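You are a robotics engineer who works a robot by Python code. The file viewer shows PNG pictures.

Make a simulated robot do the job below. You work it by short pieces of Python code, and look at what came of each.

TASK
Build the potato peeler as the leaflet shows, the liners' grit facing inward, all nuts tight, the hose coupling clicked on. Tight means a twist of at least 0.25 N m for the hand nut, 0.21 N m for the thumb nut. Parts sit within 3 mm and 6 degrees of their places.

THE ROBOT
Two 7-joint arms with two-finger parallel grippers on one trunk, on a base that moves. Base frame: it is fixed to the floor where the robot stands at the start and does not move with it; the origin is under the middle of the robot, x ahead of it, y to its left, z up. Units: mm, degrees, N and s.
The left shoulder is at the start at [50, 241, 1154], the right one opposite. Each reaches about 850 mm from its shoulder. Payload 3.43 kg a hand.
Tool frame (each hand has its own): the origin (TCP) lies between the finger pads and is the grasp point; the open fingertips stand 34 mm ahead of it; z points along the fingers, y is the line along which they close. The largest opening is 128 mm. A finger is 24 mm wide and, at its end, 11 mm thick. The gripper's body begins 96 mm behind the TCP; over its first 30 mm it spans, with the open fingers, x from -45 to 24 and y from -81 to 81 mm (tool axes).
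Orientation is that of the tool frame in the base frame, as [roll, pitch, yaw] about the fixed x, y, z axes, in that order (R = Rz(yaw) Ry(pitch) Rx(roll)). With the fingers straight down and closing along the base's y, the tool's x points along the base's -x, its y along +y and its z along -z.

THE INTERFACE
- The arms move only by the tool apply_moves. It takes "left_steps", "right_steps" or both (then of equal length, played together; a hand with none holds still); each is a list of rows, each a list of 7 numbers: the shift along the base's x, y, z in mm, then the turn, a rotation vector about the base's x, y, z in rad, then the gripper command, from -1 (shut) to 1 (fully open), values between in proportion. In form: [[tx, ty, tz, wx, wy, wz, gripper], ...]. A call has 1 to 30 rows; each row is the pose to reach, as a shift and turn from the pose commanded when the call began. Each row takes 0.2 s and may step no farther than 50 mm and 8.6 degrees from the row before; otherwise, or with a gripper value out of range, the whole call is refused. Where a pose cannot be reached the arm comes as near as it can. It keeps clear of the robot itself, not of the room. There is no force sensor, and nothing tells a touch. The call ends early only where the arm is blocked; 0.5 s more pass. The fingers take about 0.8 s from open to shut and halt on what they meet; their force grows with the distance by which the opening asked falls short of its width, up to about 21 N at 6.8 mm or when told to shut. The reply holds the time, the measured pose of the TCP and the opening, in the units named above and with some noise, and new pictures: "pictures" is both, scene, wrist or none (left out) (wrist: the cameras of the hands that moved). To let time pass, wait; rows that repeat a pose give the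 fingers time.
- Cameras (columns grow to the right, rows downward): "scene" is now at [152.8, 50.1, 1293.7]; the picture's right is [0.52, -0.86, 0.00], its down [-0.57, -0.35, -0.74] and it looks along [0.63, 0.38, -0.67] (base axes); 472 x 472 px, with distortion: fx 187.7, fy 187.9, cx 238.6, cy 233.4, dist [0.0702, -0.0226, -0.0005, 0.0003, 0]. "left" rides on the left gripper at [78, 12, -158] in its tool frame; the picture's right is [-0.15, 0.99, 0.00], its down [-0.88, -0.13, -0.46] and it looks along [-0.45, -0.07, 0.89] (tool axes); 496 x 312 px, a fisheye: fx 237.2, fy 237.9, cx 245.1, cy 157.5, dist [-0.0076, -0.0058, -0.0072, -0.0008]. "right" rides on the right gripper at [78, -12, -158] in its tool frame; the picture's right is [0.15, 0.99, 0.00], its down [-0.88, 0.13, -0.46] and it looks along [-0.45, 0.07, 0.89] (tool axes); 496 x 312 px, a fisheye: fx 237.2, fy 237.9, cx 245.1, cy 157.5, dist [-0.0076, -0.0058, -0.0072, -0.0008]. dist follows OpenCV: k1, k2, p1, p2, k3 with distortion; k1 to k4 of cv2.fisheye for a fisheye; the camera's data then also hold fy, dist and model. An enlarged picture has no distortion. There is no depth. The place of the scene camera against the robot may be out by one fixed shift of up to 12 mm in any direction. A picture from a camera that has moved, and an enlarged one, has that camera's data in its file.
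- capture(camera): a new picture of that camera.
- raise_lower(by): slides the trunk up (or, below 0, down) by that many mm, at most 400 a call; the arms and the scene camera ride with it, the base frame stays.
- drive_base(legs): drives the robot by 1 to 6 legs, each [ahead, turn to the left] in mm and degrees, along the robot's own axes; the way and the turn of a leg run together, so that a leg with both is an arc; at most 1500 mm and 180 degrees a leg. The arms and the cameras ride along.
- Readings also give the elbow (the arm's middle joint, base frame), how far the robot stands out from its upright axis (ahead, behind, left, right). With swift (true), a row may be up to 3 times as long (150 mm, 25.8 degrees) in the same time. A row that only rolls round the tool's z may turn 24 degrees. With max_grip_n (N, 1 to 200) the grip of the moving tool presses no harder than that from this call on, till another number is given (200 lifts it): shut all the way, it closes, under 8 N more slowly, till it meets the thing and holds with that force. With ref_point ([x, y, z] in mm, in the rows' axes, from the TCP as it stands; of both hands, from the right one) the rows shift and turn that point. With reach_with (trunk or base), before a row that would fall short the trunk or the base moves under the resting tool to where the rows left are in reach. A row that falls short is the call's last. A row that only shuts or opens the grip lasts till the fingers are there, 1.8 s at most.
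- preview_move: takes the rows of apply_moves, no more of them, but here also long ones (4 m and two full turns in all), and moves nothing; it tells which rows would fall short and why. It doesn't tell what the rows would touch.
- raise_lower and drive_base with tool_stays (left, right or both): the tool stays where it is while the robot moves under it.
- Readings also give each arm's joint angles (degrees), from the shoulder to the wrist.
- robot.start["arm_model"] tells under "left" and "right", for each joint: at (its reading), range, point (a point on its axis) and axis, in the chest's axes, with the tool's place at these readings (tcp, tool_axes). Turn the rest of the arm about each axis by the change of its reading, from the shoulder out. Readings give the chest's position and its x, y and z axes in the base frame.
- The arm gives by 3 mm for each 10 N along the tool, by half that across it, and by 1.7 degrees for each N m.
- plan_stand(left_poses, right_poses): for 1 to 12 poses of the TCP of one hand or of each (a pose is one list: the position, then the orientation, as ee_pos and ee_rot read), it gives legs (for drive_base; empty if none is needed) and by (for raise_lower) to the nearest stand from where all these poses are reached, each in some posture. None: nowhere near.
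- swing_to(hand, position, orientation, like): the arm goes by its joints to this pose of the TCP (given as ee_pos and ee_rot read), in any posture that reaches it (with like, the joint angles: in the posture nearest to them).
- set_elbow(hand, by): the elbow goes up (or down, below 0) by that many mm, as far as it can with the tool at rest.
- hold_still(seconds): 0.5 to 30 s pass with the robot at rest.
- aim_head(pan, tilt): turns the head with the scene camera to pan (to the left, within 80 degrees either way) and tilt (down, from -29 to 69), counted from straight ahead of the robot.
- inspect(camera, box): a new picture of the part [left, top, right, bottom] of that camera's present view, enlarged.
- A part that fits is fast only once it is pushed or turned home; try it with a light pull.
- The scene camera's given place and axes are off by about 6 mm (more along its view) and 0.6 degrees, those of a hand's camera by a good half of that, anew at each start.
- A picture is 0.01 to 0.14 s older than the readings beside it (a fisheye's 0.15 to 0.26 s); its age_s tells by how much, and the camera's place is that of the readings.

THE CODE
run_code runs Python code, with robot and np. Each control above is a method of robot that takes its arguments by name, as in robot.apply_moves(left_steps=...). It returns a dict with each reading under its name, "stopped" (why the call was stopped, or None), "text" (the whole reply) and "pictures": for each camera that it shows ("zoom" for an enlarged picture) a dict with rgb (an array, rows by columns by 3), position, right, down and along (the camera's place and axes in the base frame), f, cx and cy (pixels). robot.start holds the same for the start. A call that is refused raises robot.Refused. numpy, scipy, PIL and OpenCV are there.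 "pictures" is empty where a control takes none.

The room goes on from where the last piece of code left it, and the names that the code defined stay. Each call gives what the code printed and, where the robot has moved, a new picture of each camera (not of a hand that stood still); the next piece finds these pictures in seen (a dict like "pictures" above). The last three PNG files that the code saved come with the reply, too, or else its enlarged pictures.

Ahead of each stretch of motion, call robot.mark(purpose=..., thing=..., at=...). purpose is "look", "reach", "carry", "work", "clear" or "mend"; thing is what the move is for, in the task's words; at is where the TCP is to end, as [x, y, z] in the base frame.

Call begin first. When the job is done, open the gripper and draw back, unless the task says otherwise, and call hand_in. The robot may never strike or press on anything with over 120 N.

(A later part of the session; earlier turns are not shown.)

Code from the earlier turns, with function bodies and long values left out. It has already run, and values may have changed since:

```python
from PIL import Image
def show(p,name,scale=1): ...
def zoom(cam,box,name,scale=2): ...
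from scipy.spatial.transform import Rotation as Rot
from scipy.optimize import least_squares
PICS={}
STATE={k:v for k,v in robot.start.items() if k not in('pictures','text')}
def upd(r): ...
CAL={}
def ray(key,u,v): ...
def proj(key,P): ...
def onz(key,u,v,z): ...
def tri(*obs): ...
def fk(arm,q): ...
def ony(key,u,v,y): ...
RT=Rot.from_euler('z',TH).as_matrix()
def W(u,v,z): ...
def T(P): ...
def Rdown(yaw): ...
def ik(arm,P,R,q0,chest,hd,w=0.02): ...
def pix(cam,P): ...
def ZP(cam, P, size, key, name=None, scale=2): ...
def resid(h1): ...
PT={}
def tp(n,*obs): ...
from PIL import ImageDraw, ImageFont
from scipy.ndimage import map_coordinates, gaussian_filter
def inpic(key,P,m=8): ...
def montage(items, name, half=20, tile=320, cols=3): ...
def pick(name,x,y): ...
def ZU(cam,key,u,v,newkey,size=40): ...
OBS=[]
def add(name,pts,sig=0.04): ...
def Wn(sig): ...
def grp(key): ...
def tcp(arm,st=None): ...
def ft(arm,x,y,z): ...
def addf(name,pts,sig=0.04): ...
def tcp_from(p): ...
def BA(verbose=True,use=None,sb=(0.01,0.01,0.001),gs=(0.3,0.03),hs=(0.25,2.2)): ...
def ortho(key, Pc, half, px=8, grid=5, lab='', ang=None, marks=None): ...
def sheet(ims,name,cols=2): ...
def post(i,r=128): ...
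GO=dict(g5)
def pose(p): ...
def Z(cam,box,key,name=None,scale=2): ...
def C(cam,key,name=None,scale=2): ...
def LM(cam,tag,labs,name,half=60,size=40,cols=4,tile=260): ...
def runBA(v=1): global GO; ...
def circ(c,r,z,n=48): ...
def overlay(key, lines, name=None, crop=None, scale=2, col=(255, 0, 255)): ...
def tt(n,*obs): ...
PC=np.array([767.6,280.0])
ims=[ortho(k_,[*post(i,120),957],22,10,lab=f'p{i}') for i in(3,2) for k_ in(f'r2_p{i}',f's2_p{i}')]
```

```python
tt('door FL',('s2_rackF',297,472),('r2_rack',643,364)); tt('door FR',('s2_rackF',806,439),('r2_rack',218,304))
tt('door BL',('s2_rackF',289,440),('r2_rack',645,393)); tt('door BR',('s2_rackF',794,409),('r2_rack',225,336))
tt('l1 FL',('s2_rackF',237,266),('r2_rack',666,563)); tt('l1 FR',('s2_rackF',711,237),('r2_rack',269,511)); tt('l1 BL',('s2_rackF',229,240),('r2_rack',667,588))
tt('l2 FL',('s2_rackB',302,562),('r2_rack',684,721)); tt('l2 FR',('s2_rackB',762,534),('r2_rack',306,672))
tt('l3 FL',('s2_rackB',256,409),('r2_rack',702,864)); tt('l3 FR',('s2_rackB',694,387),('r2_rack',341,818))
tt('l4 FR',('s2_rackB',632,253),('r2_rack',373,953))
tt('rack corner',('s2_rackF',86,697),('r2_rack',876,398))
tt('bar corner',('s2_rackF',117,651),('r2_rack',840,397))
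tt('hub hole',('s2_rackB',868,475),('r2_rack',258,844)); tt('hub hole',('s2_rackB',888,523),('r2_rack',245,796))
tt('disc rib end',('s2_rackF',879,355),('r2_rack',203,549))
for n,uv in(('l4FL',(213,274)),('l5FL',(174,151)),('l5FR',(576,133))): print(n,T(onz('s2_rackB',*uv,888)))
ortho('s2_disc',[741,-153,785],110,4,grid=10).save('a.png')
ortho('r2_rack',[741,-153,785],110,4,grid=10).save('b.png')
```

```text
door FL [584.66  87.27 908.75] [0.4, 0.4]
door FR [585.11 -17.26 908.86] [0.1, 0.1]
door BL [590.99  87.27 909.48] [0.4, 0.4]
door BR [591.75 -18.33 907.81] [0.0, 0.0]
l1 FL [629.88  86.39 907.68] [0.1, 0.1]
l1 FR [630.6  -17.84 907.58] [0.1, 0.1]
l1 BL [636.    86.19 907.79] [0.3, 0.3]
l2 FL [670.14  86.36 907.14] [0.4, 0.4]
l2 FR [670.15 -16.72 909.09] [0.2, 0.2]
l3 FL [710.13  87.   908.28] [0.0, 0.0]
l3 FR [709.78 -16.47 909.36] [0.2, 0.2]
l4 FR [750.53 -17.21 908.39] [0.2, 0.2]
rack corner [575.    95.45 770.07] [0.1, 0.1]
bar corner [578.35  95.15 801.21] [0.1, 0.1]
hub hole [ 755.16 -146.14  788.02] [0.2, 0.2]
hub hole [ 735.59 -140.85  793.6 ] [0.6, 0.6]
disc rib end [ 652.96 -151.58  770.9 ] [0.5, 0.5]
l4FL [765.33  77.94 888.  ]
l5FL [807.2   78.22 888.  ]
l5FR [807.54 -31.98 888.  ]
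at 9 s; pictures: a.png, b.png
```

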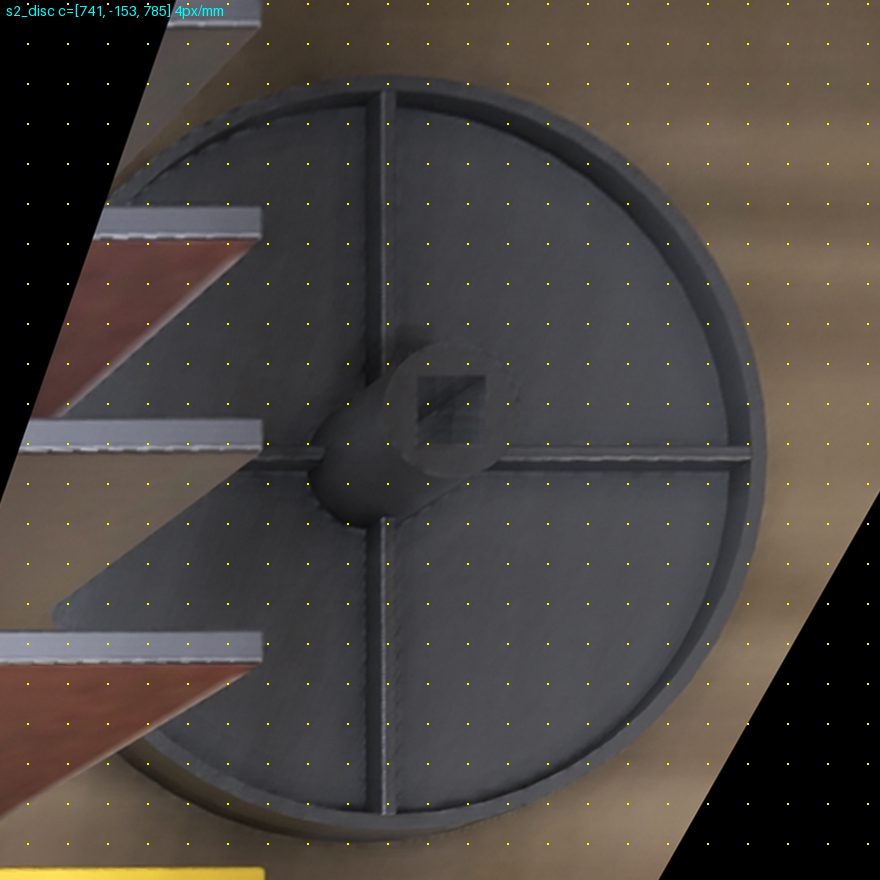

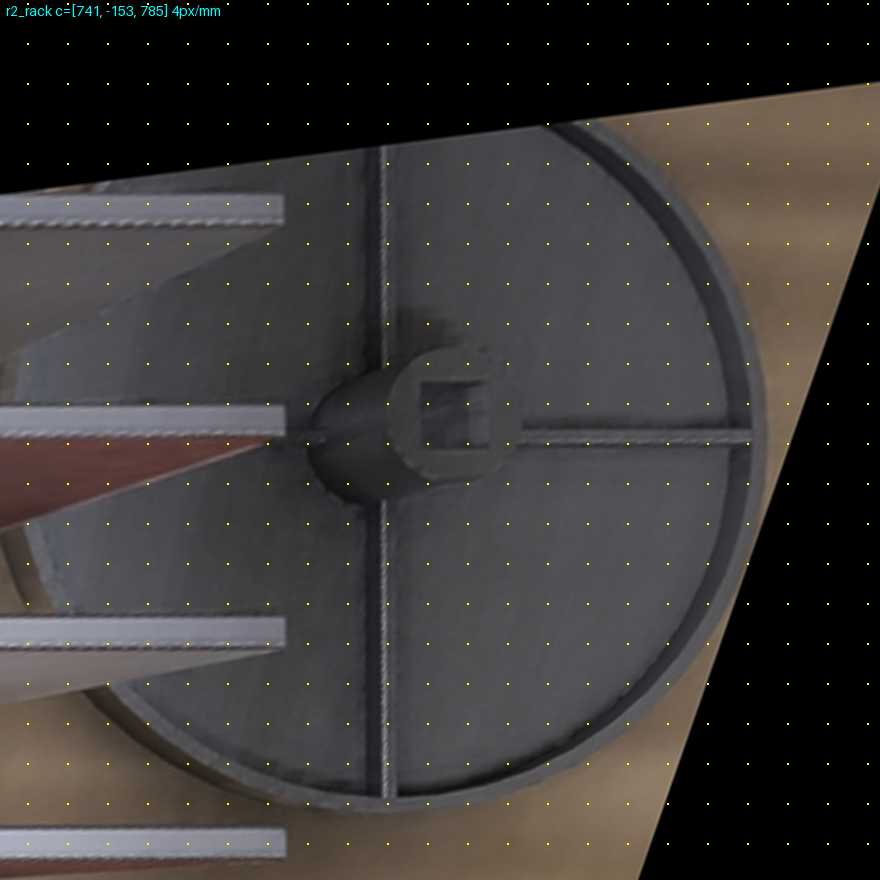

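```python
THD=15.3
def RO(o):  # o=(yaw, tilt about u, tilt about v) in deg, table frame
    return Rot.from_rotvec(RT@np.radians([o[1],o[2],0])).as_matrix()@Rdown(o[0]+THD)
def OR(R,yaw0=0):
    z=RT.T@R[:,2]; ax=np.cross([0,0,-1.],z); s=np.linalg.norm(ax); t=ax/s*np.degrees(np.arctan2(s,-z[2])) if s>1e-9 else np.zeros(3)
    R2=Rot.from_rotvec(RT@np.radians(t)).as_matrix().T@R; y=np.degrees(np.arctan2(-R2[1,0],-R2[0,0]))-THD
    return np.array([yaw0+(y-yaw0+180)%360-180,t[0],t[1]])
def meas(arm,yaw0=0,r=None):
    P,R=tcp(arm); out=[np.r_[T(P),OR(R,yaw0)]]
    p=C(arm,'_m',scale=1); P,R=tcp_from(p); out.append(np.r_[T(P),OR(R,yaw0)])
    return np.mean(out,0)
CMD={a:meas(a) for a in('left','right')}; BIAS={a:np.zeros(6) for a in CMD}; GRIP={'left':1.,'right':1.}
def G(w): return float(np.clip(w/64-1,-1,1))
def plan(x0,g0,wps,acc=16.):
    # wps: dict(x=6-vector, g=grip from the start of this leg, r=corner radius at its end, v=mm per row)
    X=[np.array(x0,float)]+[np.array(w['x'],float) for w in wps]; K=np.array([1,1,1,5.6,5.6,5.6])
    L=[max(np.linalg.norm((b-a)[:3]),np.linalg.norm((b-a)[3:])*5.6,1e-6) for a,b in zip(X[:-1],X[1:])]
    pts=[X[0]]; seg=[0]; vm=[0.]
    for i,w in enumerate(wps):
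        a,b=X[i],X[i+1]; r=min(w.get('r',40),L[i]*.5,L[i+1]*.5) if i+1<len(wps) else 0
        e=b+(a-b)*r/L[i]; s=pts[-1]; n=max(int(L[i]),2)
        for t in np.linspace(0,1,n+1)[1:]: pts.append(s+(e-s)*t); seg.append(i); vm.append(w.get('v',46))
        if r>0:
            f=b+(X[i+2]-b)*r/L[i+1]; n=max(int(2*r),2); d1=(b-a)[:3]; d2=(X[i+2]-b)[:3]
            ang=np.arccos(np.clip(d1@d2/(np.linalg.norm(d1)*np.linalg.norm(d2)+1e-9),-1,1)); vc=np.sqrt(acc*1.3*r/max(np.tan(ang/2),.05))
            for t in np.linspace(0,1,n+1)[1:]: pts.append((1-t)**2*e+2*t*(1-t)*b+t*t*f); seg.append(i if t<.5 else i+1); vm.append(min(vc,max(w.get('v',46),wps[i+1].get('v',46))))
        elif i+1<len(wps): vm[-1]=1.
    pts=np.array(pts); d=np.diff(pts,axis=0); ds=np.maximum(np.maximum(np.linalg.norm(d[:,:3],axis=1),np.linalg.norm(d[:,3:],axis=1)*5.6),1e-9)
    v=np.array(vm,float); v[0]=4; v[-1]=2
    for i in range(1,len(v)): v[i]=min(v[i],np.sqrt(v[i-1]**2+2*acc*ds[i-1]))
    for i in range(len(v)-2,-1,-1): v[i]=min(v[i],np.sqrt(v[i+1]**2+2*acc*.7*ds[i]))
    t=np.r_[0,np.cumsum(ds/((v[1:]+v[:-1])/2))]; n=max(int(np.ceil(t[-1]-1e-6)),1); ts=np.arange(1,n+1)*t[-1]/n
    xs=np.stack([np.interp(ts,t,pts[:,j]) for j in range(6)],1); sg=[seg[min(np.searchsorted(t,a),len(seg)-1)] for a in ts]
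    gl=[]; g=g0
    for w in wps: g=w.get('g',g); gl.append(g)
    return [(x,gl[s]) for x,s in zip(xs,sg)]
def rows(x0,seq):
    R0=RO(x0[3:]); return [[*map(float,RT@(x[:3]-x0[:3])),*map(float,Rot.from_matrix(RO(x[3:])@R0.T).as_rotvec()),float(g)] for x,g in seq]
def wp(u,v,z,yaw,tu=0,tv=0,**k): return dict(x=np.array([u,v,z,yaw,tu,tv],float),**k)
def seq_of(arm,wps):
    return plan(CMD[arm],GRIP[arm],[{**w,'x':w['x']-BIAS[arm]} for w in wps])
def run(seqs,free=True,quiet=False,**kw):
    n=max(len(s) for s in seqs.values()); seqs={a:s+[s[-1]]*(n-len(s)) for a,s in seqs.items()}
    for i in range(0,n,30):
        r=upd(robot.apply_moves(**{a+'_steps':rows(CMD[a],s[i:i+30]) for a,s in seqs.items()},pictures='none',**kw))
        for a,s in seqs.items(): CMD[a]=s[i:i+30][-1][0].copy(); GRIP[a]=s[i:i+30][-1][1]
        extra=[l for l in r['text'].split('\n') if not any(l.startswith(k) for k in('t:','left_','right_','trunk travel','robot x','stands out','chest','head pan'))]
        if r['stopped'] or extra: print('!!',r['stopped'],extra)
        if r['stopped']:
            for a in seqs: CMD[a]=meas(a,CMD[a][3]); BIAS[a]=np.zeros(6)
            print(r['text']); raise RuntimeError('stopped')
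    for a in seqs:
        m=meas(a,CMD[a][3]); e=m-CMD[a]-BIAS[a]; MEAS[a]=m
        if free is True or (free and a in free):
            if np.abs(e[:3]).max()>6: print('!! far from aim',a,e)
            else: BIAS[a]=BIAS[a]+e*np.array([.5]*3+[.5]*3)
        if not quiet: print(f"t={STATE['t']} {a} n={n} at",m,'err',e,'w',STATE[a+'_width'],'q',np.round(STATE[a+'_joint angles']).astype(int).tolist(),'chest z',STATE['chest position'][2])
    return r
MEAS={}
def go(free=True,**paths):
    kw={k:paths.pop(k) for k in list(paths) if k not in('left','right')}
    return run({a:seq_of(a,w) for a,w in paths.items()},free,**kw)
def pv(**paths):
    seqs={a:seq_of(a,w) for a,w in paths.items()}; n=max(len(s) for s in seqs.values()); st=int(np.ceil(n/30))
    seqs={a:(s+[s[-1]]*(n-len(s)))[::-1][::st][::-1] for a,s in seqs.items()}
    r=robot.preview_move(**{a+'_steps':rows(CMD[a],s) for a,s in seqs.items()}); print(n,'rows:',r['text'])
def mark(purpose,thing,x): robot.mark(purpose=purpose,thing=thing,at=[float(round(c,1)) for c in W(*x[:3])])
print(CMD)
path=[wp(600,-70,1020,-45,g=G(68),r=70),wp(592.5,-103.6,950,-60),wp(592.5,-103.6,850,-60)]
pv(right=path)
for x,g_ in seq_of('right',path): print(x,round(g_,2))
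pv(left=[wp(826,648,860,0)])
pv(left=[wp(767,280,1060,0)])
```

```text
{'left': array([ 740.82,  711.36, 1066.53,   -1.02,   -0.  ,   -0.06]), 'right': array([ 692.31,  294.69, 1130.74,   -1.  ,    0.06,   -0.08])}
16 rows: every row is in reach
[ 689.65  284.18 1127.54   -2.27    0.06   -0.07] 0.06
[ 683.49  259.83 1120.15   -5.2     0.05   -0.07] 0.06
[ 673.95  222.17 1108.72   -9.75    0.05   -0.06] 0.06
[ 663.51  180.91 1096.19  -14.73    0.04   -0.05] 0.06
[ 653.07  139.65 1083.66  -19.7     0.03   -0.04] 0.06
[ 642.62   98.39 1071.13  -24.68    0.03   -0.04] 0.06
[ 632.18   57.13 1058.6   -29.66    0.02   -0.03] 0.06
[ 621.73   15.86 1046.07  -34.64    0.01   -0.02] 0.06
[ 611.29  -25.4  1033.54  -39.62    0.01   -0.01] 0.06
[ 601.88  -63.03 1015.36  -45.4     0.     -0.  ] 0.06
[596.02 -87.85 982.82 -52.97   0.     0.  ] 0.06
[ 593.07 -101.04  940.92  -58.86    0.      0.  ] 0.06
[ 592.5  -103.6   902.68  -60.      0.      0.  ] 0.06
[ 592.5 -103.6  874.7  -60.     0.     0. ] 0.06
[ 592.5  -103.6   857.14  -60.      0.      0.  ] 0.06
[ 592.5 -103.6  850.   -60.     0.     0. ] 0.06
9 rows: every row is in reach
13 rows: left hand would fall short: row 9, 10, 11, 12, 13 (row 9: joint 1, 2 at its end (1 is at the shoulder); short by 24.0 mm and 0.0 degrees; the last pose is in reach with the trunk moved by -200.0 mm; with reach_with the robot looks for a place from which the rows are in reach)
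at 9 s; pictures: scene
```

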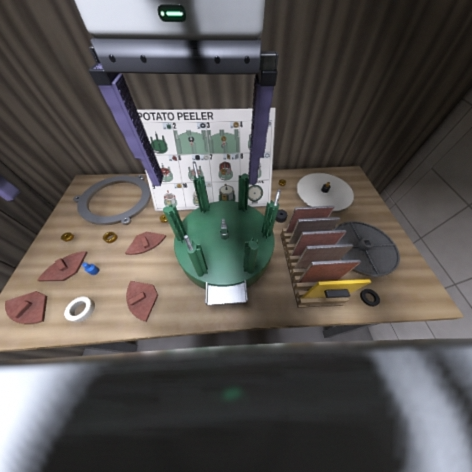

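```python
mark('reach','seal ring',[592.5,-103.6,850])
go(right=path)
ZP('right',W(592.5,-103.6,767),70,'r3_seal')
ZP('scene',W(592.5,-103.6,790),70,'s3_seal','b.png')
ortho('r3_seal',[592.5,-103.6,767.5],30,12).save('a.png')
```

```text
!! None ["right joints allow a turn about the tool's z of: [250.0, -90.0]"]
t=12.2 right n=16 at [ 590.63 -104.06  848.73  -59.98    0.21    0.16] err [-1.87 -0.46 -1.27  0.02  0.21  0.16] w 67.8 q [91, 94, -107, 134, -101, 78, -80] chest z 1155.4
at 12 s; pictures: scene, right, b.png, a.png
```

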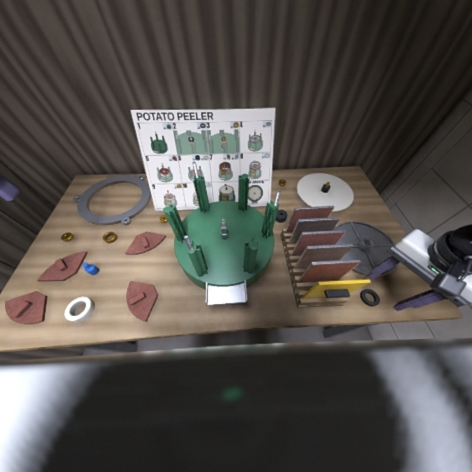

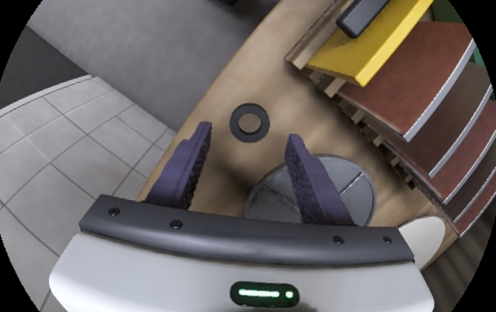

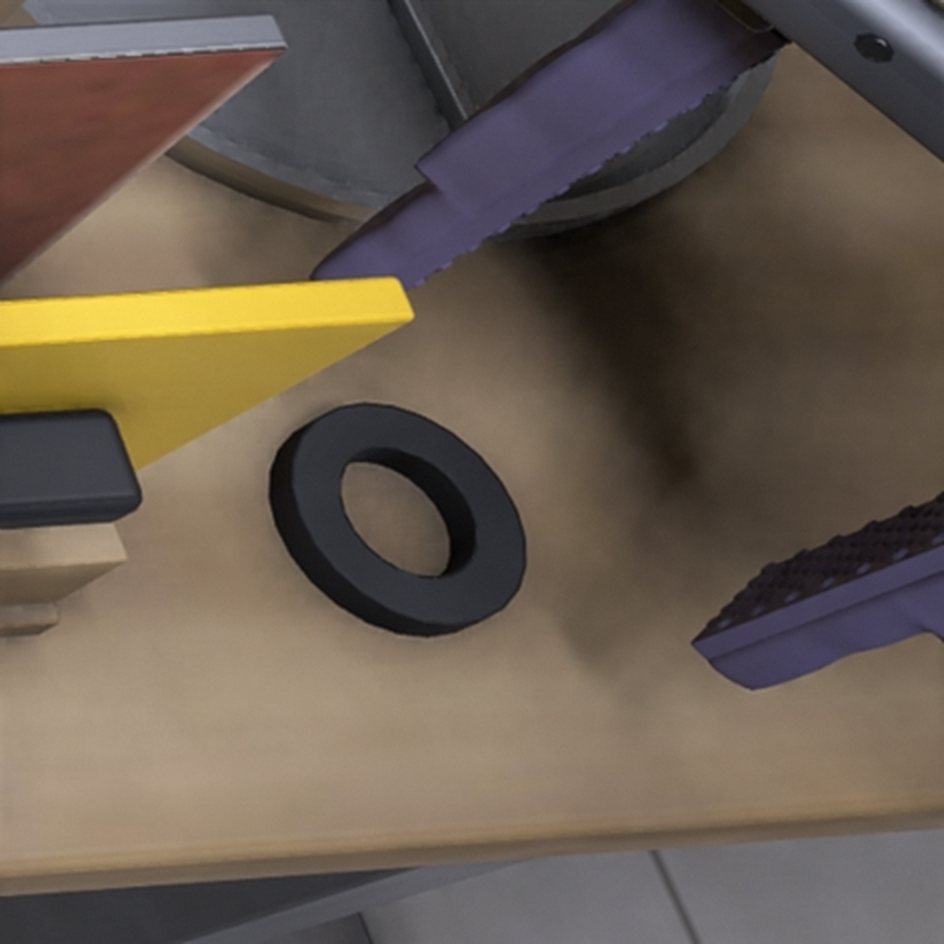

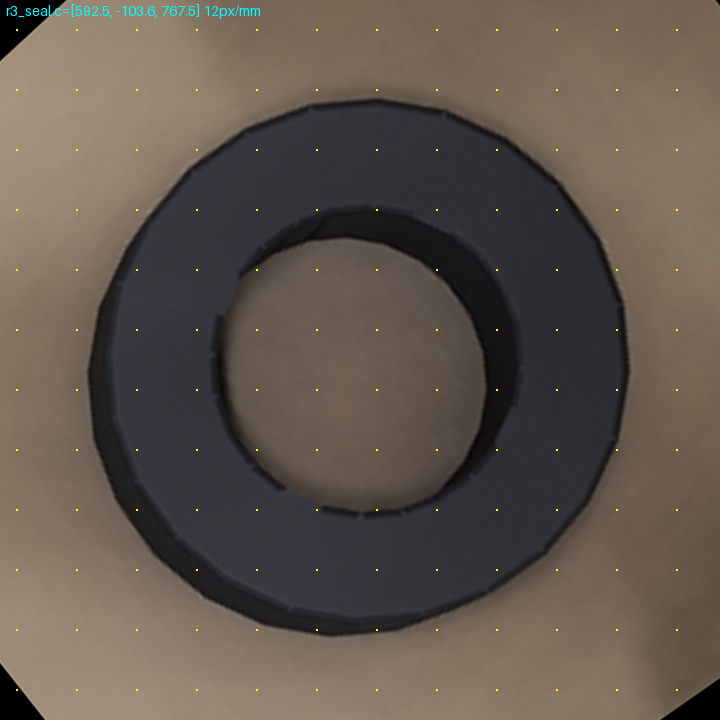

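```python
def sample(key,Q):
    p=PICS[key]; uv=(proj(p,np.asarray(Q).reshape(-1,3)@RT.T)+.5)/p['scale']-.5
    img=p.setdefault('_f',p['rgb'].astype('f4'))
    return np.stack([map_coordinates(img[...,c],[uv[:,1],uv[:,0]],order=1,mode='nearest') for c in range(3)],-1).reshape(*np.shape(Q)[:-1],3)
def fitc(key,c,r,search=2.,rfix=False,arc=None,it=3,sm=.25):
    c=np.array(c,float); a=np.radians(np.arange(0,360,3.))
    if arc is not None: a=np.concatenate([np.radians(np.arange(x,y,2.)) for x,y in arc])
    n=np.stack([np.cos(a),np.sin(a),0*a],1); r0=r
    for k in range(it):
        s=search if k==0 else max(search*.45**k,.5); t=np.arange(-s-.6,s+.601,.05)
        I=sample(key,c+n[:,None]*(r+t)[None,:,None]); g=np.linalg.norm(np.gradient(gaussian_filter(I,(0.7,sm/.05,0)),axis=1),axis=2); g[:,np.abs(t)>s]=0
        if k==0:
            gs=np.sqrt(g); best=None; o=np.arange(-s,s+.01,.1)
            for dr in ([0] if rfix else np.arange(-.6,.61,.2)):
                idx=np.rint((o[:,None,None]*n[:,0]+o[None,:,None]*n[:,1]+dr-t[0])/.05).astype(int).clip(0,len(t)-1)
                sc=gs[np.arange(len(a)),idx].mean(-1); j=np.unravel_index(sc.argmax(),sc.shape)
                if best is None or sc[j]>best[0]: best=(sc[j],o[j[0]],o[j[1]],dr)
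            c[:2]+=best[1:3]; r+=best[3]; continue
        e=t[g.argmax(1)]; w=np.sqrt(g.max(1)/g.max())
        sol=least_squares(lambda x:w*(n[:,0]*x[0]+n[:,1]*x[1]+(0 if rfix else x[2])-e),np.zeros(3),loss='cauchy',f_scale=.08)
        c[:2]+=sol.x[:2]; r+=0 if rfix else sol.x[2]
    return c,r,float(np.median(np.abs(sol.fun/np.maximum(w,1e-3))))
def obsc(lab,key,c,sig=.04): OBS.append((lab,key,*proj(key,W(*c))[0],sig))
c,r_,e=fitc('r3_seal',[592.5,-104.2,767.5],21.7); print(c,r_,e); obsc('seal','r3_seal',c)
print(fitc('r3_seal',[592.5,-104.2,767.5],12.6))
runBA(2); print(T(PT['seal']),T(PT['shaft']))
def run(seqs,free=True,quiet=False,**kw):
    n=max(len(s) for s in seqs.values()); seqs={a:s+[s[-1]]*(n-len(s)) for a,s in seqs.items()}
    for i in range(0,n,30):
        r=upd(robot.apply_moves(**{a+'_steps':rows(CMD[a],s[i:i+30]) for a,s in seqs.items()},pictures='none',**kw))
        for a,s in seqs.items(): CMD[a]=s[i:i+30][-1][0].copy(); GRIP[a]=s[i:i+30][-1][1]
        extra=[l for l in r['text'].split('\n') if not any(l.startswith(k) for k in('t:','left_','right_','trunk travel','robot x','stands out','chest','head pan','right joints allow','left joints allow'))]
        if r['stopped'] or extra: print('!!',r['stopped'],extra)
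        if r['stopped']:
            for a in seqs: CMD[a]=meas(a,CMD[a][3]); BIAS[a]=np.zeros(6)
            print(r['text']); raise RuntimeError('stopped')
    for a in seqs:
        m=meas(a,CMD[a][3]); e=m-CMD[a]-BIAS[a]; MEAS[a]=m
        if free is True or (free and a in free):
            if np.abs(e[:3]).max()>6: print('!! far from aim',a,e)
            else: BIAS[a]=BIAS[a]+e*.5
        if not quiet: print(f"t={STATE['t']} {a} n={n} at",m,'err',e,'w',STATE[a+'_width'],'q',np.round(STATE[a+'_joint angles']).astype(int).tolist(),'chest z',STATE['chest position'][2])
    return r
def grip(arm,g,free=False,**kw): return run({arm:[(CMD[arm].copy(),g)]},free,**kw)
S=T(PT['seal'])
mark('reach','seal ring',[S[0],S[1],795])
go(right=[wp(S[0],S[1],795,-60,v=25)])
grip('right',-1)
ZP('right',W(S[0],S[1],767),70,'r4_seal','a.png')
```

```text
[ 592.57 -104.36  767.5 ] 21.674617405092505 0.09565744237010368
(array([ 592.38, -104.7 ,  767.5 ]), np.float64(12.288559498856175), 0.15028856401372256)
cost 58.8 n 89 base [0. 0.] -0.0 finger [-0.25  0.63  0.02]
left [0.36 0.17 0.06] [-0.81  0.04  8.37] sd [0.16 0.1  0.05] [0.39 0.58 0.83]
right [ 0.29 -0.56 -0.03] [-1.74 -0.87 -4.47] sd [0.15 0.1  0.06] [0.42 0.59 0.89]
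scene [ 0.52  0.24 -0.62] [  1.68   0.28 -19.36] sd [0.12 0.1  0.08] [0.86 0.85 0.69]
scene2 [ 0.55  0.15 -0.55] [  4.52  -0.51 -16.08] sd [0.16 0.12 0.09] [1.04 1.24 1.24]
worst [('seal', 's0disc', 1.8), ('seal', 's2_seal', 1.2), ('nip', 'l2_nip', 0.9), ('nip', 's0lid', 0.9), ('blue', 'l0b', 0.8), ('stFL', 'r1_stFL', 0.8)] fing [0.53 0.25 0.25 0.77 2.06 1.02 1.11 0.64 0.53 0.42 0.62 1.03 0.55 0.71]
[ 592.1  -104.04  768.25] [768.1  279.85 905.16]
Traceback (most recent call last):
  File "code33", line 48, in <module>
    go(right=[wp(S[0],S[1],795,-60,v=25)])
              ~~^^^^^^^^^^^^^^^^^^^^^^^^
TypeError: wp() got multiple values for argument 'v'
at 12 s; pictures: none, as the robot has not moved
```

```python
def wp(u_,v_,z_,yaw,tu=0,tv=0,**k): return dict(x=np.array([u_,v_,z_,yaw,tu,tv],float),**k)
ZT=760
mark('reach','seal ring',[S[0],S[1],795.5])
go(right=[wp(S[0],S[1],795.5,-60,v=25)])
grip('right',-1)
ZP('right',W(S[0],S[1],767),90,'r4_seal','a.png')
```

```text
t=13.4 right n=4 at [ 592.55 -104.73  796.02  -60.09    0.17    0.16] err [ 0.45 -0.69  0.52 -0.09  0.17  0.16] w 67.8 q [84, 90, -112, 130, -109, 69, -77] chest z 1155.4
t=14.6 right n=1 at [ 593.05 -104.13  795.82  -60.02   -0.06   -0.23] err [ 0.73  0.25  0.06  0.03 -0.14 -0.31] w 40.9 q [84, 90, -112, 131, -109, 69, -77] chest z 1155.4
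at 15 s; pictures: scene, right, a.png
```

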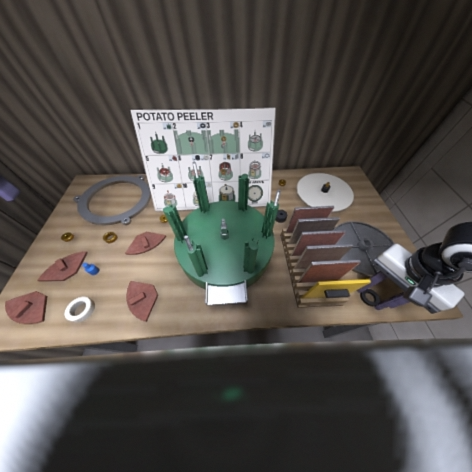

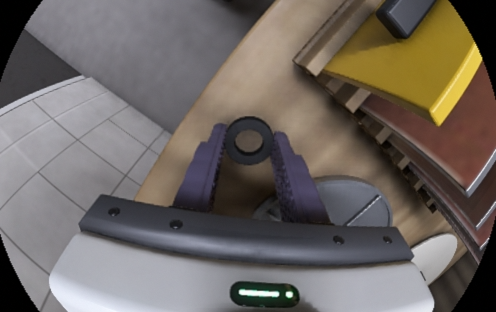

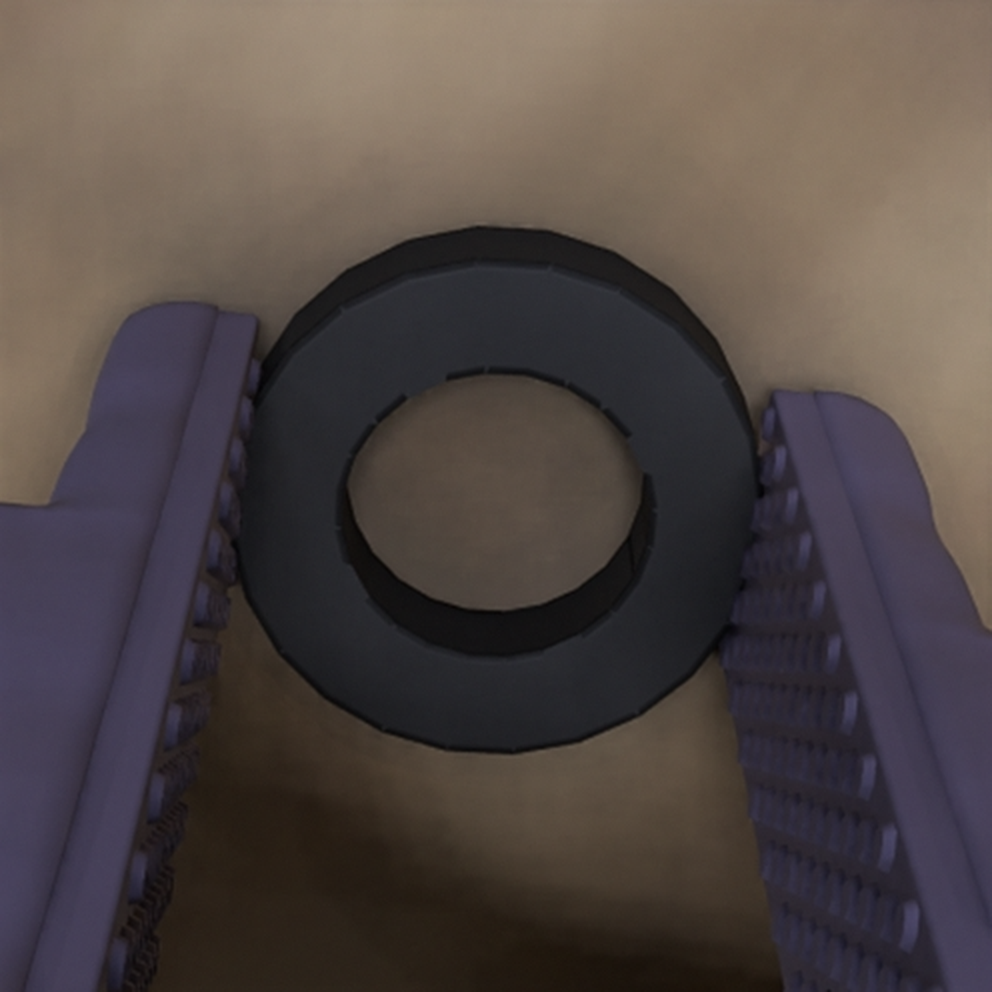

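```python
def tool_of(key,Pt):
    P,R=tcp_from(PICS[key]); return R.T@(W(*Pt)-P)
def from_tool(key,x):
    P,R=tcp_from(PICS[key]); return T(P+R@np.array(x,float))
c,r_,e=fitc('r4_seal',[592.3,-104.2,768],21.7); print(c,r_,e); off=tool_of('r4_seal',c); print('in hand',off)
def hand_xy(off,o):  # table-frame offset of a tool-frame point
    return RT.T@RO(np.array(o,float))@np.array(off,float)
PC=np.array([767.9,279.9]); d=hand_xy(off,[0,0,0]); tg=PC-d[:2]
mark('carry','seal ring',[*tg,950])
go(right=[wp(594,-102,1010,-55,r=90),wp(*tg,1075,0,r=70),wp(*tg,950,0,v=35)])
ZP('right',W(*PC,915),70,'r5_seal','a.png')
ZP('scene',W(*PC,900),50,'s5_seal','b.png')
```

```text
[ 593.14 -104.67  768.  ] 21.74569676818487 0.07638301599255938
in hand [-0.78 -0.1  28.35]
t=18.9 right n=20 at [766.5  279.32 950.32  -0.04  -0.13  -0.15] err [-0.62 -0.68  0.32 -0.04 -0.13 -0.15] w 40.8 q [96, 9, -92, 86, -84, 90, -104] chest z 1154.9
at 19 s; pictures: scene, right, a.png, b.png
```

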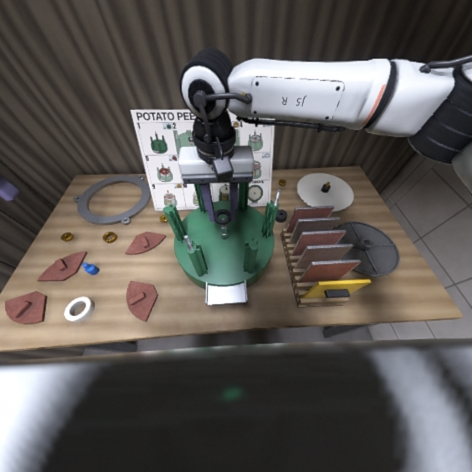

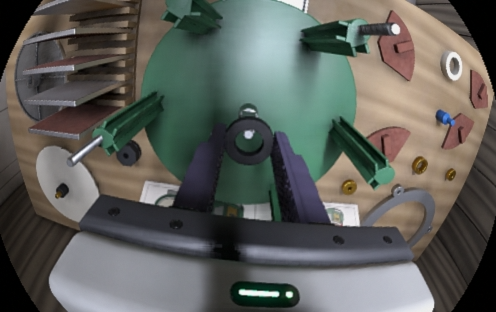

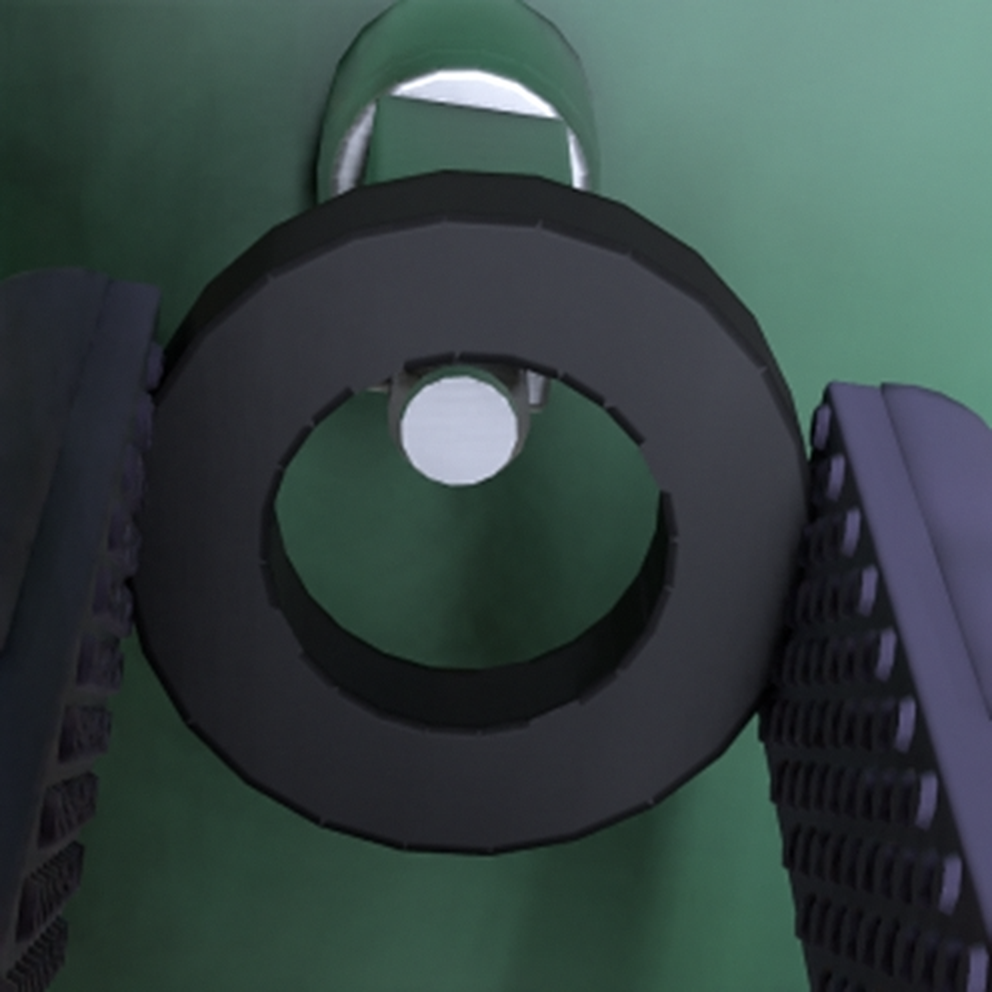

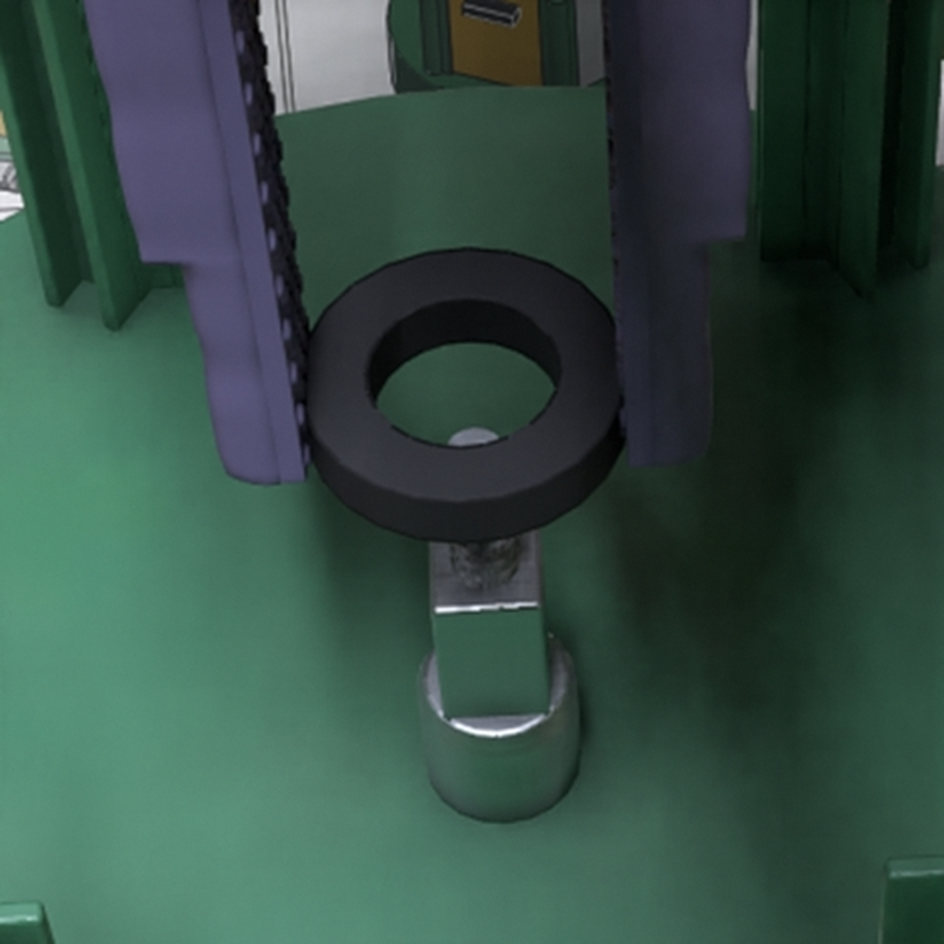

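```python
cs,rs,e=fitc('r5_seal',[*PC,905],4.0); print('shaft',cs,rs,e); obsc('shaft','r5_seal',cs)
LM('right','r5',['stFL','stR','nutM','nutL','blue','lug1','nip',('hnut',70),('spacer',90)],'a.png',cols=3,tile=300)
s0=from_tool('r5_seal',off); c,r_,e=fitc('r5_seal',s0,21.7); print('seal',s0,c,r_,e)
c2,r2,e=fitc('s5_seal',s0,12.6,search=2); print('seal scene',c2,r2,e)
print(fitc('s5_seal',[*PC,830],12,arc=[(100,260)]),fitc('r5_seal',[*PC,830],12,arc=[(100,260)]))
```

```text
shaft [767.25 278.01 905.  ] 3.9272527766679657 0.006408476016008647
seal [768.21 278.68 923.2 ] [768.31 278.65 923.2 ] 21.693353999789206 0.06303678620930717
seal scene [766.83 280.53 923.2 ] 12.541130945330787 0.05406424425310768
(array([767.36, 280.12, 830.  ]), np.float64(11.95407146702609), 0.048923957795090275) (array([767.25, 278.12, 830.  ]), np.float64(11.767222661311735), 0.05565335252737301)
at 19 s; pictures: a.png
```

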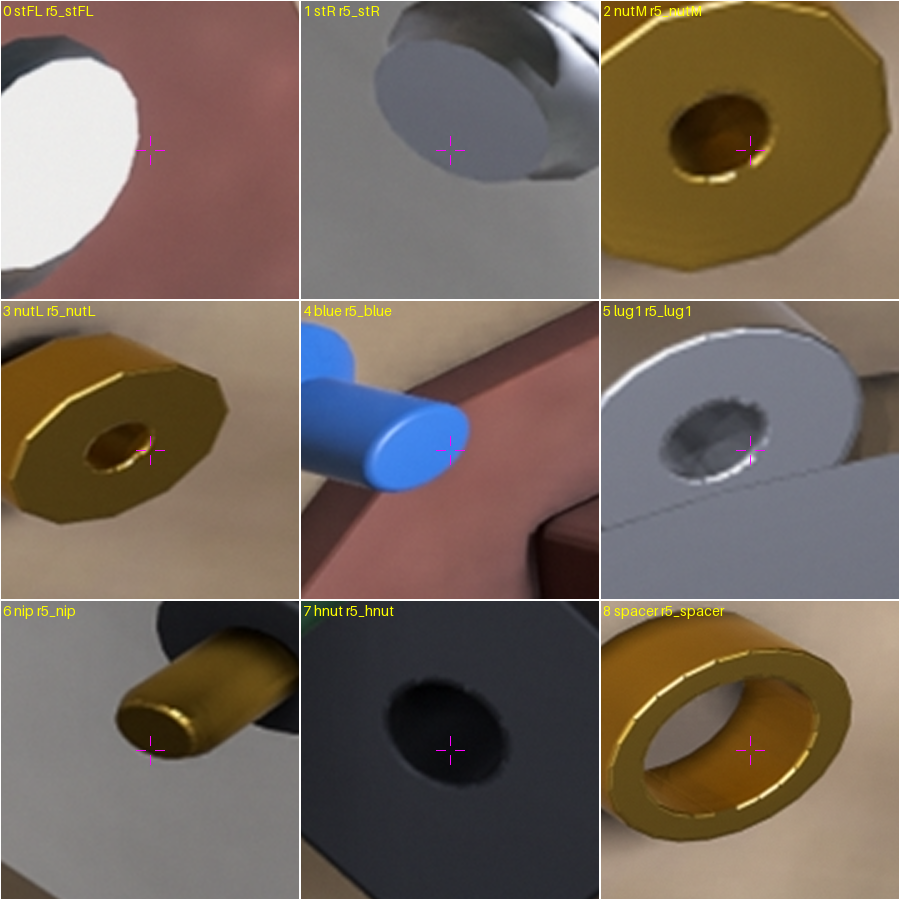

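```python
RAD={'stFL':3.13,'stR':3.13,'stB':3.13,'shaft':3.93,'nutM':4.7,'nutL':4.7,'nutR':4.7,'lug1':4.8,'lug2':4.8,'hnut':5.6,'blue':6.,'spacer':17.6}
def autoLM(cam,tag,labs,size=45,search=3.5,verbose=True,addit=True):
    out=[]
    for l in labs:
        key=f'{tag}_{l}'; ZP(cam,PT[l],size,key)
        if not inpic(key,PT[l]): continue
        c,r,e=fitc(key,T(PT[l]),RAD[l],search=search)
        ok=e<.13 and abs(r-RAD[l])<.35
        if verbose: print(' ',l,c[:2]-T(PT[l])[:2],round(r,2),round(e,3),'' if ok else 'BAD')
        if ok:
            out.append((l,key,*proj(key,W(*c))[0],.04))
    if addit: OBS.extend(out)
    return out
o=autoLM('right','r5a',['stFL','stR','nutM','nutL','lug1','hnut','spacer'],size=60,addit=False)
OBS.extend([x for x in o if x[0] in('stFL',)])
add('a.png',[(462,110),(721,136),(120,447),(418,447),(715,441),(155,730),(447,732),(730,745)])
autoLM('scene','s5a',['stFL','stR','stB','nutL','nutR','lug1','spacer'])
runBA(2); print({n:T(PT[n]).round(1).tolist() for n in PT})
for gg,v in GO.items(): print(gg,np.degrees(v[:3]),v[3:])
```

```text
stFL [-1.52  1.79] 2.85 0.194 BAD
  stR [-1.72  0.84] 2.9 0.031 
  nutM [-1.15 -3.31] 4.3 0.033 BAD
  nutL [-0.54  3.73] 5.49 0.332 BAD
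  lug1 [-0.81 -4.24] 4.71 0.143 BAD
  hnut [-1.81 -0.07] 5.53 0.058 
  spacer [ 0.29 -3.16] 17.48 0.115 
  stFL [-0.08  0.02] 2.99 0.011 
  stR [-0.42 -0.01] 2.97 0.029 
  stB [ 1.61 -0.38] 3.07 0.232 BAD
  nutL [-0.14 -0.26] 4.15 0.087 BAD
  nutR [-0.78  0.69] 4.0 0.092 BAD
  lug1 [-0.44 -0.45] 4.8 0.103 
  spacer [0.72 0.66] 17.55 0.121 
cost 71.1 n 102 base [ 0. -0.] -0.0 finger [-0.25  0.65  0.03]
left [0.41 0.18 0.07] [-0.87  0.22  8.36] sd [0.15 0.09 0.05] [0.37 0.56 0.83]
right [ 0.34 -0.58 -0.04] [-1.63 -0.66 -4.6 ] sd [0.13 0.09 0.05] [0.39 0.54 0.88]
scene [ 0.47  0.23 -0.6 ] [  1.76   0.04 -19.37] sd [0.11 0.1  0.08] [0.84 0.83 0.69]
scene2 [ 0.51  0.16 -0.57] [  4.69  -0.62 -15.77] sd [0.15 0.1  0.08] [0.86 1.09 1.11]
worst [('seal', 's0disc', 1.8), ('seal', 's2_seal', 1.2), ('nip', 's0lid', 1.0), ('nip', 'l2_nip', 0.9), ('spacer', 's5a_spacer', 0.9), ('stR', 'l1B', 0.8)] fing [0.63 0.19 0.13 0.82 2.23 0.97 1.18 0.46 0.5  0.39 0.63 0.98 0.58 0.74]
{'stFL': [656.8, 343.4, 998.5], 'stR': [768.2, 151.7, 998.6], 'shaft': [768.2, 279.5, 904.4], 'stB': [878.5, 343.9, 998.6], 'nutM': [894.2, 490.2, 773.6], 'nutR': [1057.5, 42.2, 773.7], 'nutL': [833.3, 774.3, 774.3], 'blue': [714.8, 658.2, 803.3], 'lug1': [892.9, 617.2, 770.8], 'lug2': [1003.7, 810.0, 770.8], 'chL': [632.9, 327.4, 828.5], 'chR': [633.1, 231.3, 828.5], 'nip': [999.2, -111.7, 807.5], 'white': [606.5, 649.5, 785.7], 'spacer': [826.6, 648.1, 772.5], 'seal': [591.9, -104.4, 767.7], 'hnut': [883.7, 80.5, 779.3], 'lug3': [1110.7, 617.2, 772.0], 'hub': [746.2, -151.3, 792.0]}
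('left', 0.0) [ 0.04 -0.02 -0.06] [0.21 0.38 0.06]
('left', 7.2) [0.04 0.   0.02] [ 0.69 -0.2   0.22]
('left', 8.6) [-0.03  0.03 -0.01] [-0.79  0.47 -0.35]
('right', 0.0) [-0.03  0.01  0.04] [-0.2   0.02 -0.01]
('right', 7.2) [-0.02 -0.   -0.04] [ 1.73 -1.05 -0.66]
('right', 8.6) [-0.01 -0.01 -0.01] [-0.69 -0.24 -0.02]
('right', 12.2) [-0.01  0.02 -0.01] [-0.46 -0.15 -0.09]
('right', 18.9) [ 0.   -0.01  0.07] [-0.27  1.13  1.56]
('scene', 0.0) [-0.04 -0.01 -0.03] [ 0.52 -0.44  0.04]
('scene', 7.2) [ 0.04 -0.01 -0.01] [-0.23  0.16 -0.45]
('scene2', 8.6) [ 0.   -0.   -0.01] [-0.05 -0.07  0.04]
('scene2', 18.9) [-0.01 -0.01  0.02] [0.01 0.04 0.02]
at 19 s; pictures: 404_zoom.png, 406_zoom.png, 408_zoom.png
```

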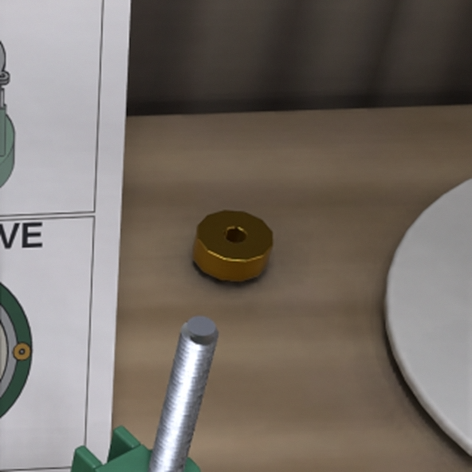

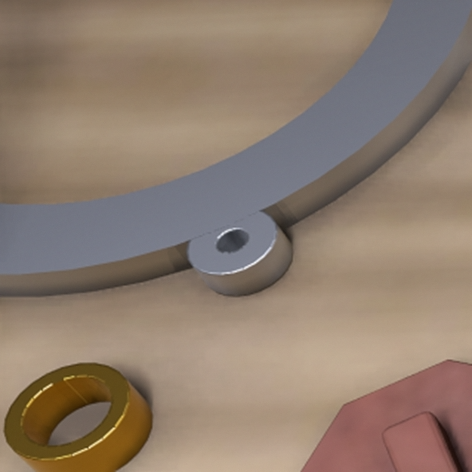

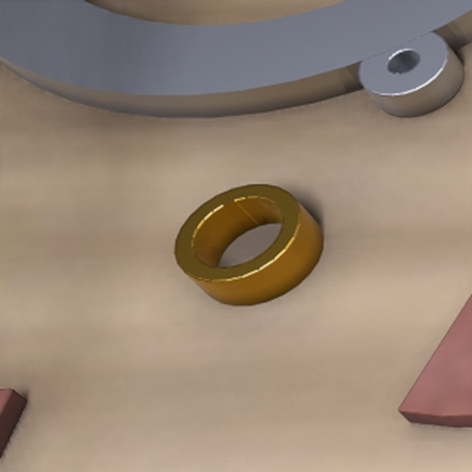

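```python
RAD.update(stFL=2.97,stR=2.97,stB=2.97)
def tric(c0,*items,search=2.5,show_=False):
    # items: (key, radius[, arc]) ; triangulates the centre of a level circle
    obs=[]
    for it in items:
        c,r,e=fitc(it[0],c0,it[1],search=search,arc=it[2] if len(it)>2 else None); obs.append((it[0],*proj(it[0],W(*c))[0])); print('  ',it[0],c,round(r,2),round(e,3))
    P,e=tri(*obs); return T(P),e
sc,e=tric([768,280,923],('r5_seal',21.7),('s5_seal',12.55)); print(sc,e,'shaft',T(PT['shaft']))
print('shaft base',fitc('s5_seal',[*PC,829.5],12,arc=[(100,260)]),fitc('r5_seal',[*PC,829.5],12,arc=[(100,260)]))
print(PICS['s2']['position'],PICS['s5_seal']['position'])
```

```text
r5_seal [769.15 280.06 923.  ] 21.91 0.066
   s5_seal [766.72 280.29 923.  ] 12.53 0.053
[771.73 280.53 917.03] [0.1, 0.1] shaft [768.21 279.48 904.36]
shaft base (array([767.44, 279.86, 829.5 ]), np.float64(11.965599522616666), 0.04711255335979024) (array([767.82, 279.43, 829.5 ]), np.float64(11.846498602357347), 0.05317876146665061)
[ 383.6  380.8 1272. ] [ 383.7  380.8 1272.1]
at 19 s; pictures: none, as the robot has not moved
```

```python
def tcp_ref(key):
    p=PICS[key]; P,R=tcp_from(p); g=GO.get(grp(key))
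    if g is not None:
        Rg=Rot.from_rotvec(g[:3]).as_matrix(); c=np.array(p['position']); P=c+g[3:]+Rg@(P-c); R=Rg@R
    return P,R
def fing_lines(P,R,w):
    L=[]
    for sy in(-1,1):
        L.append([T(P+R@np.array([x,sy*(w/2+.65),z])) for x,z in((11.75,0),(11.75,34),(-11.75,34),(-11.75,0))])
    return L
P,R=tcp_ref('r5_seal'); print(T(P),T(tcp('right')[0]),T(tcp_from(PICS['r5_seal'])[0]))
sc=T(P+R@off); print(sc)
L=fing_lines(P,R,STATE['right_width']+2.6)+[circ(sc,21.7,sc[2]),circ(sc,12.55,sc[2]),circ(PC,3.93,904.4)]
overlay('s5_seal',L,'a.png'); overlay('r5_seal',L,'b.png')
```

```text
[767.4  280.13 953.12] [765.66 279.78 949.1 ] [767.33 278.86 951.54]
[768.28 279.95 924.77]
at 19 s; pictures: a.png, b.png
```

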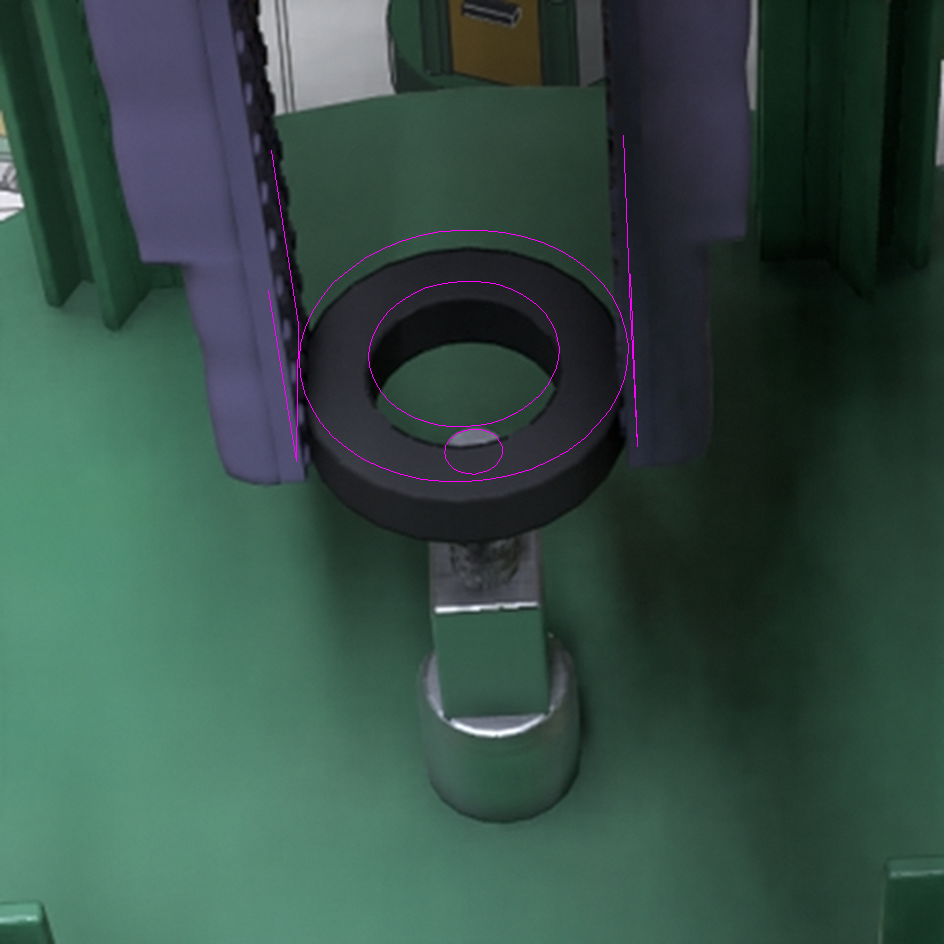

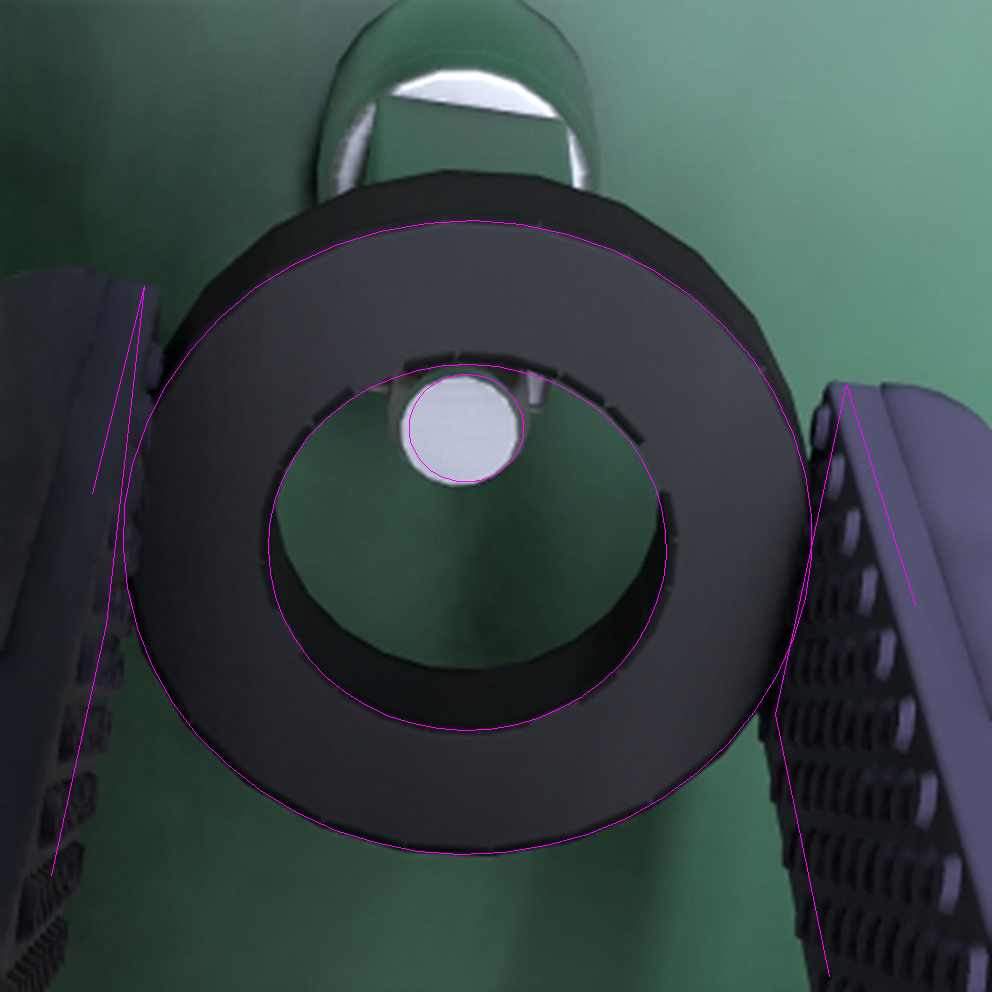

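```python
p=ZP('right',W(*PC,915),70,'r5b_seal'); print(p['age_s'],p['position'],PICS['r5_seal']['position'],p['cx'],PICS['r5_seal']['cx'],p['cy'],PICS['r5_seal']['cy'])
print(fitc('r5b_seal',[*PC,904.4],3.93),fitc('r5_seal',[*PC,904.4],3.93))
for l in('stFL','stR'):
    ZP('right',PT[l],60,'tmp'); print(l,fitc('tmp',T(PT[l]),2.97,3),fitc('r5a_'+l,T(PT[l]),2.97,3),fitc('r5_'+l,T(PT[l]),2.97,3))
p=ZP('scene',W(*PC,900),50,'s5b_seal'); print(p['age_s'],fitc('s5b_seal',[768,280,921],12.55),fitc('s5_seal',[768,280,921],12.55))
```

```text
0.196 [ 593.8  440.2 1109.4] [ 593.8  440.2 1109.4] 219.6 205.3 379.5 372.7
(array([768.2 , 279.49, 904.4 ]), np.float64(3.976433952039117), 0.0051280146725011305) (array([768.16, 279.41, 904.4 ]), np.float64(3.971249212193841), 0.006069904628579761)
stFL (array([657.04, 342.87, 998.52]), np.float64(2.984305144121979), 0.008666009578762141) (array([657.04, 342.86, 998.52]), np.float64(2.9770027198897653), 0.008942925167056089) (array([657.08, 342.93, 998.52]), np.float64(2.9749874358340676), 0.006707102930145446)
stR (array([768.21, 151.65, 998.57]), np.float64(2.955326086245458), 0.013721374885995202) (array([768.21, 151.66, 998.57]), np.float64(2.9619165043443467), 0.04504314434618262) (array([768.25, 151.69, 998.57]), np.float64(2.9563006596626473), 0.02500430108398558)
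0.045 (array([768.4 , 280.38, 921.  ]), np.float64(12.597492563368352), 0.051136913895735894) (array([768.4 , 280.39, 921.  ]), np.float64(12.597439621514859), 0.05260931775151175)
at 19 s; pictures: 412_zoom.png, 414_zoom.png, 416_zoom.png
```

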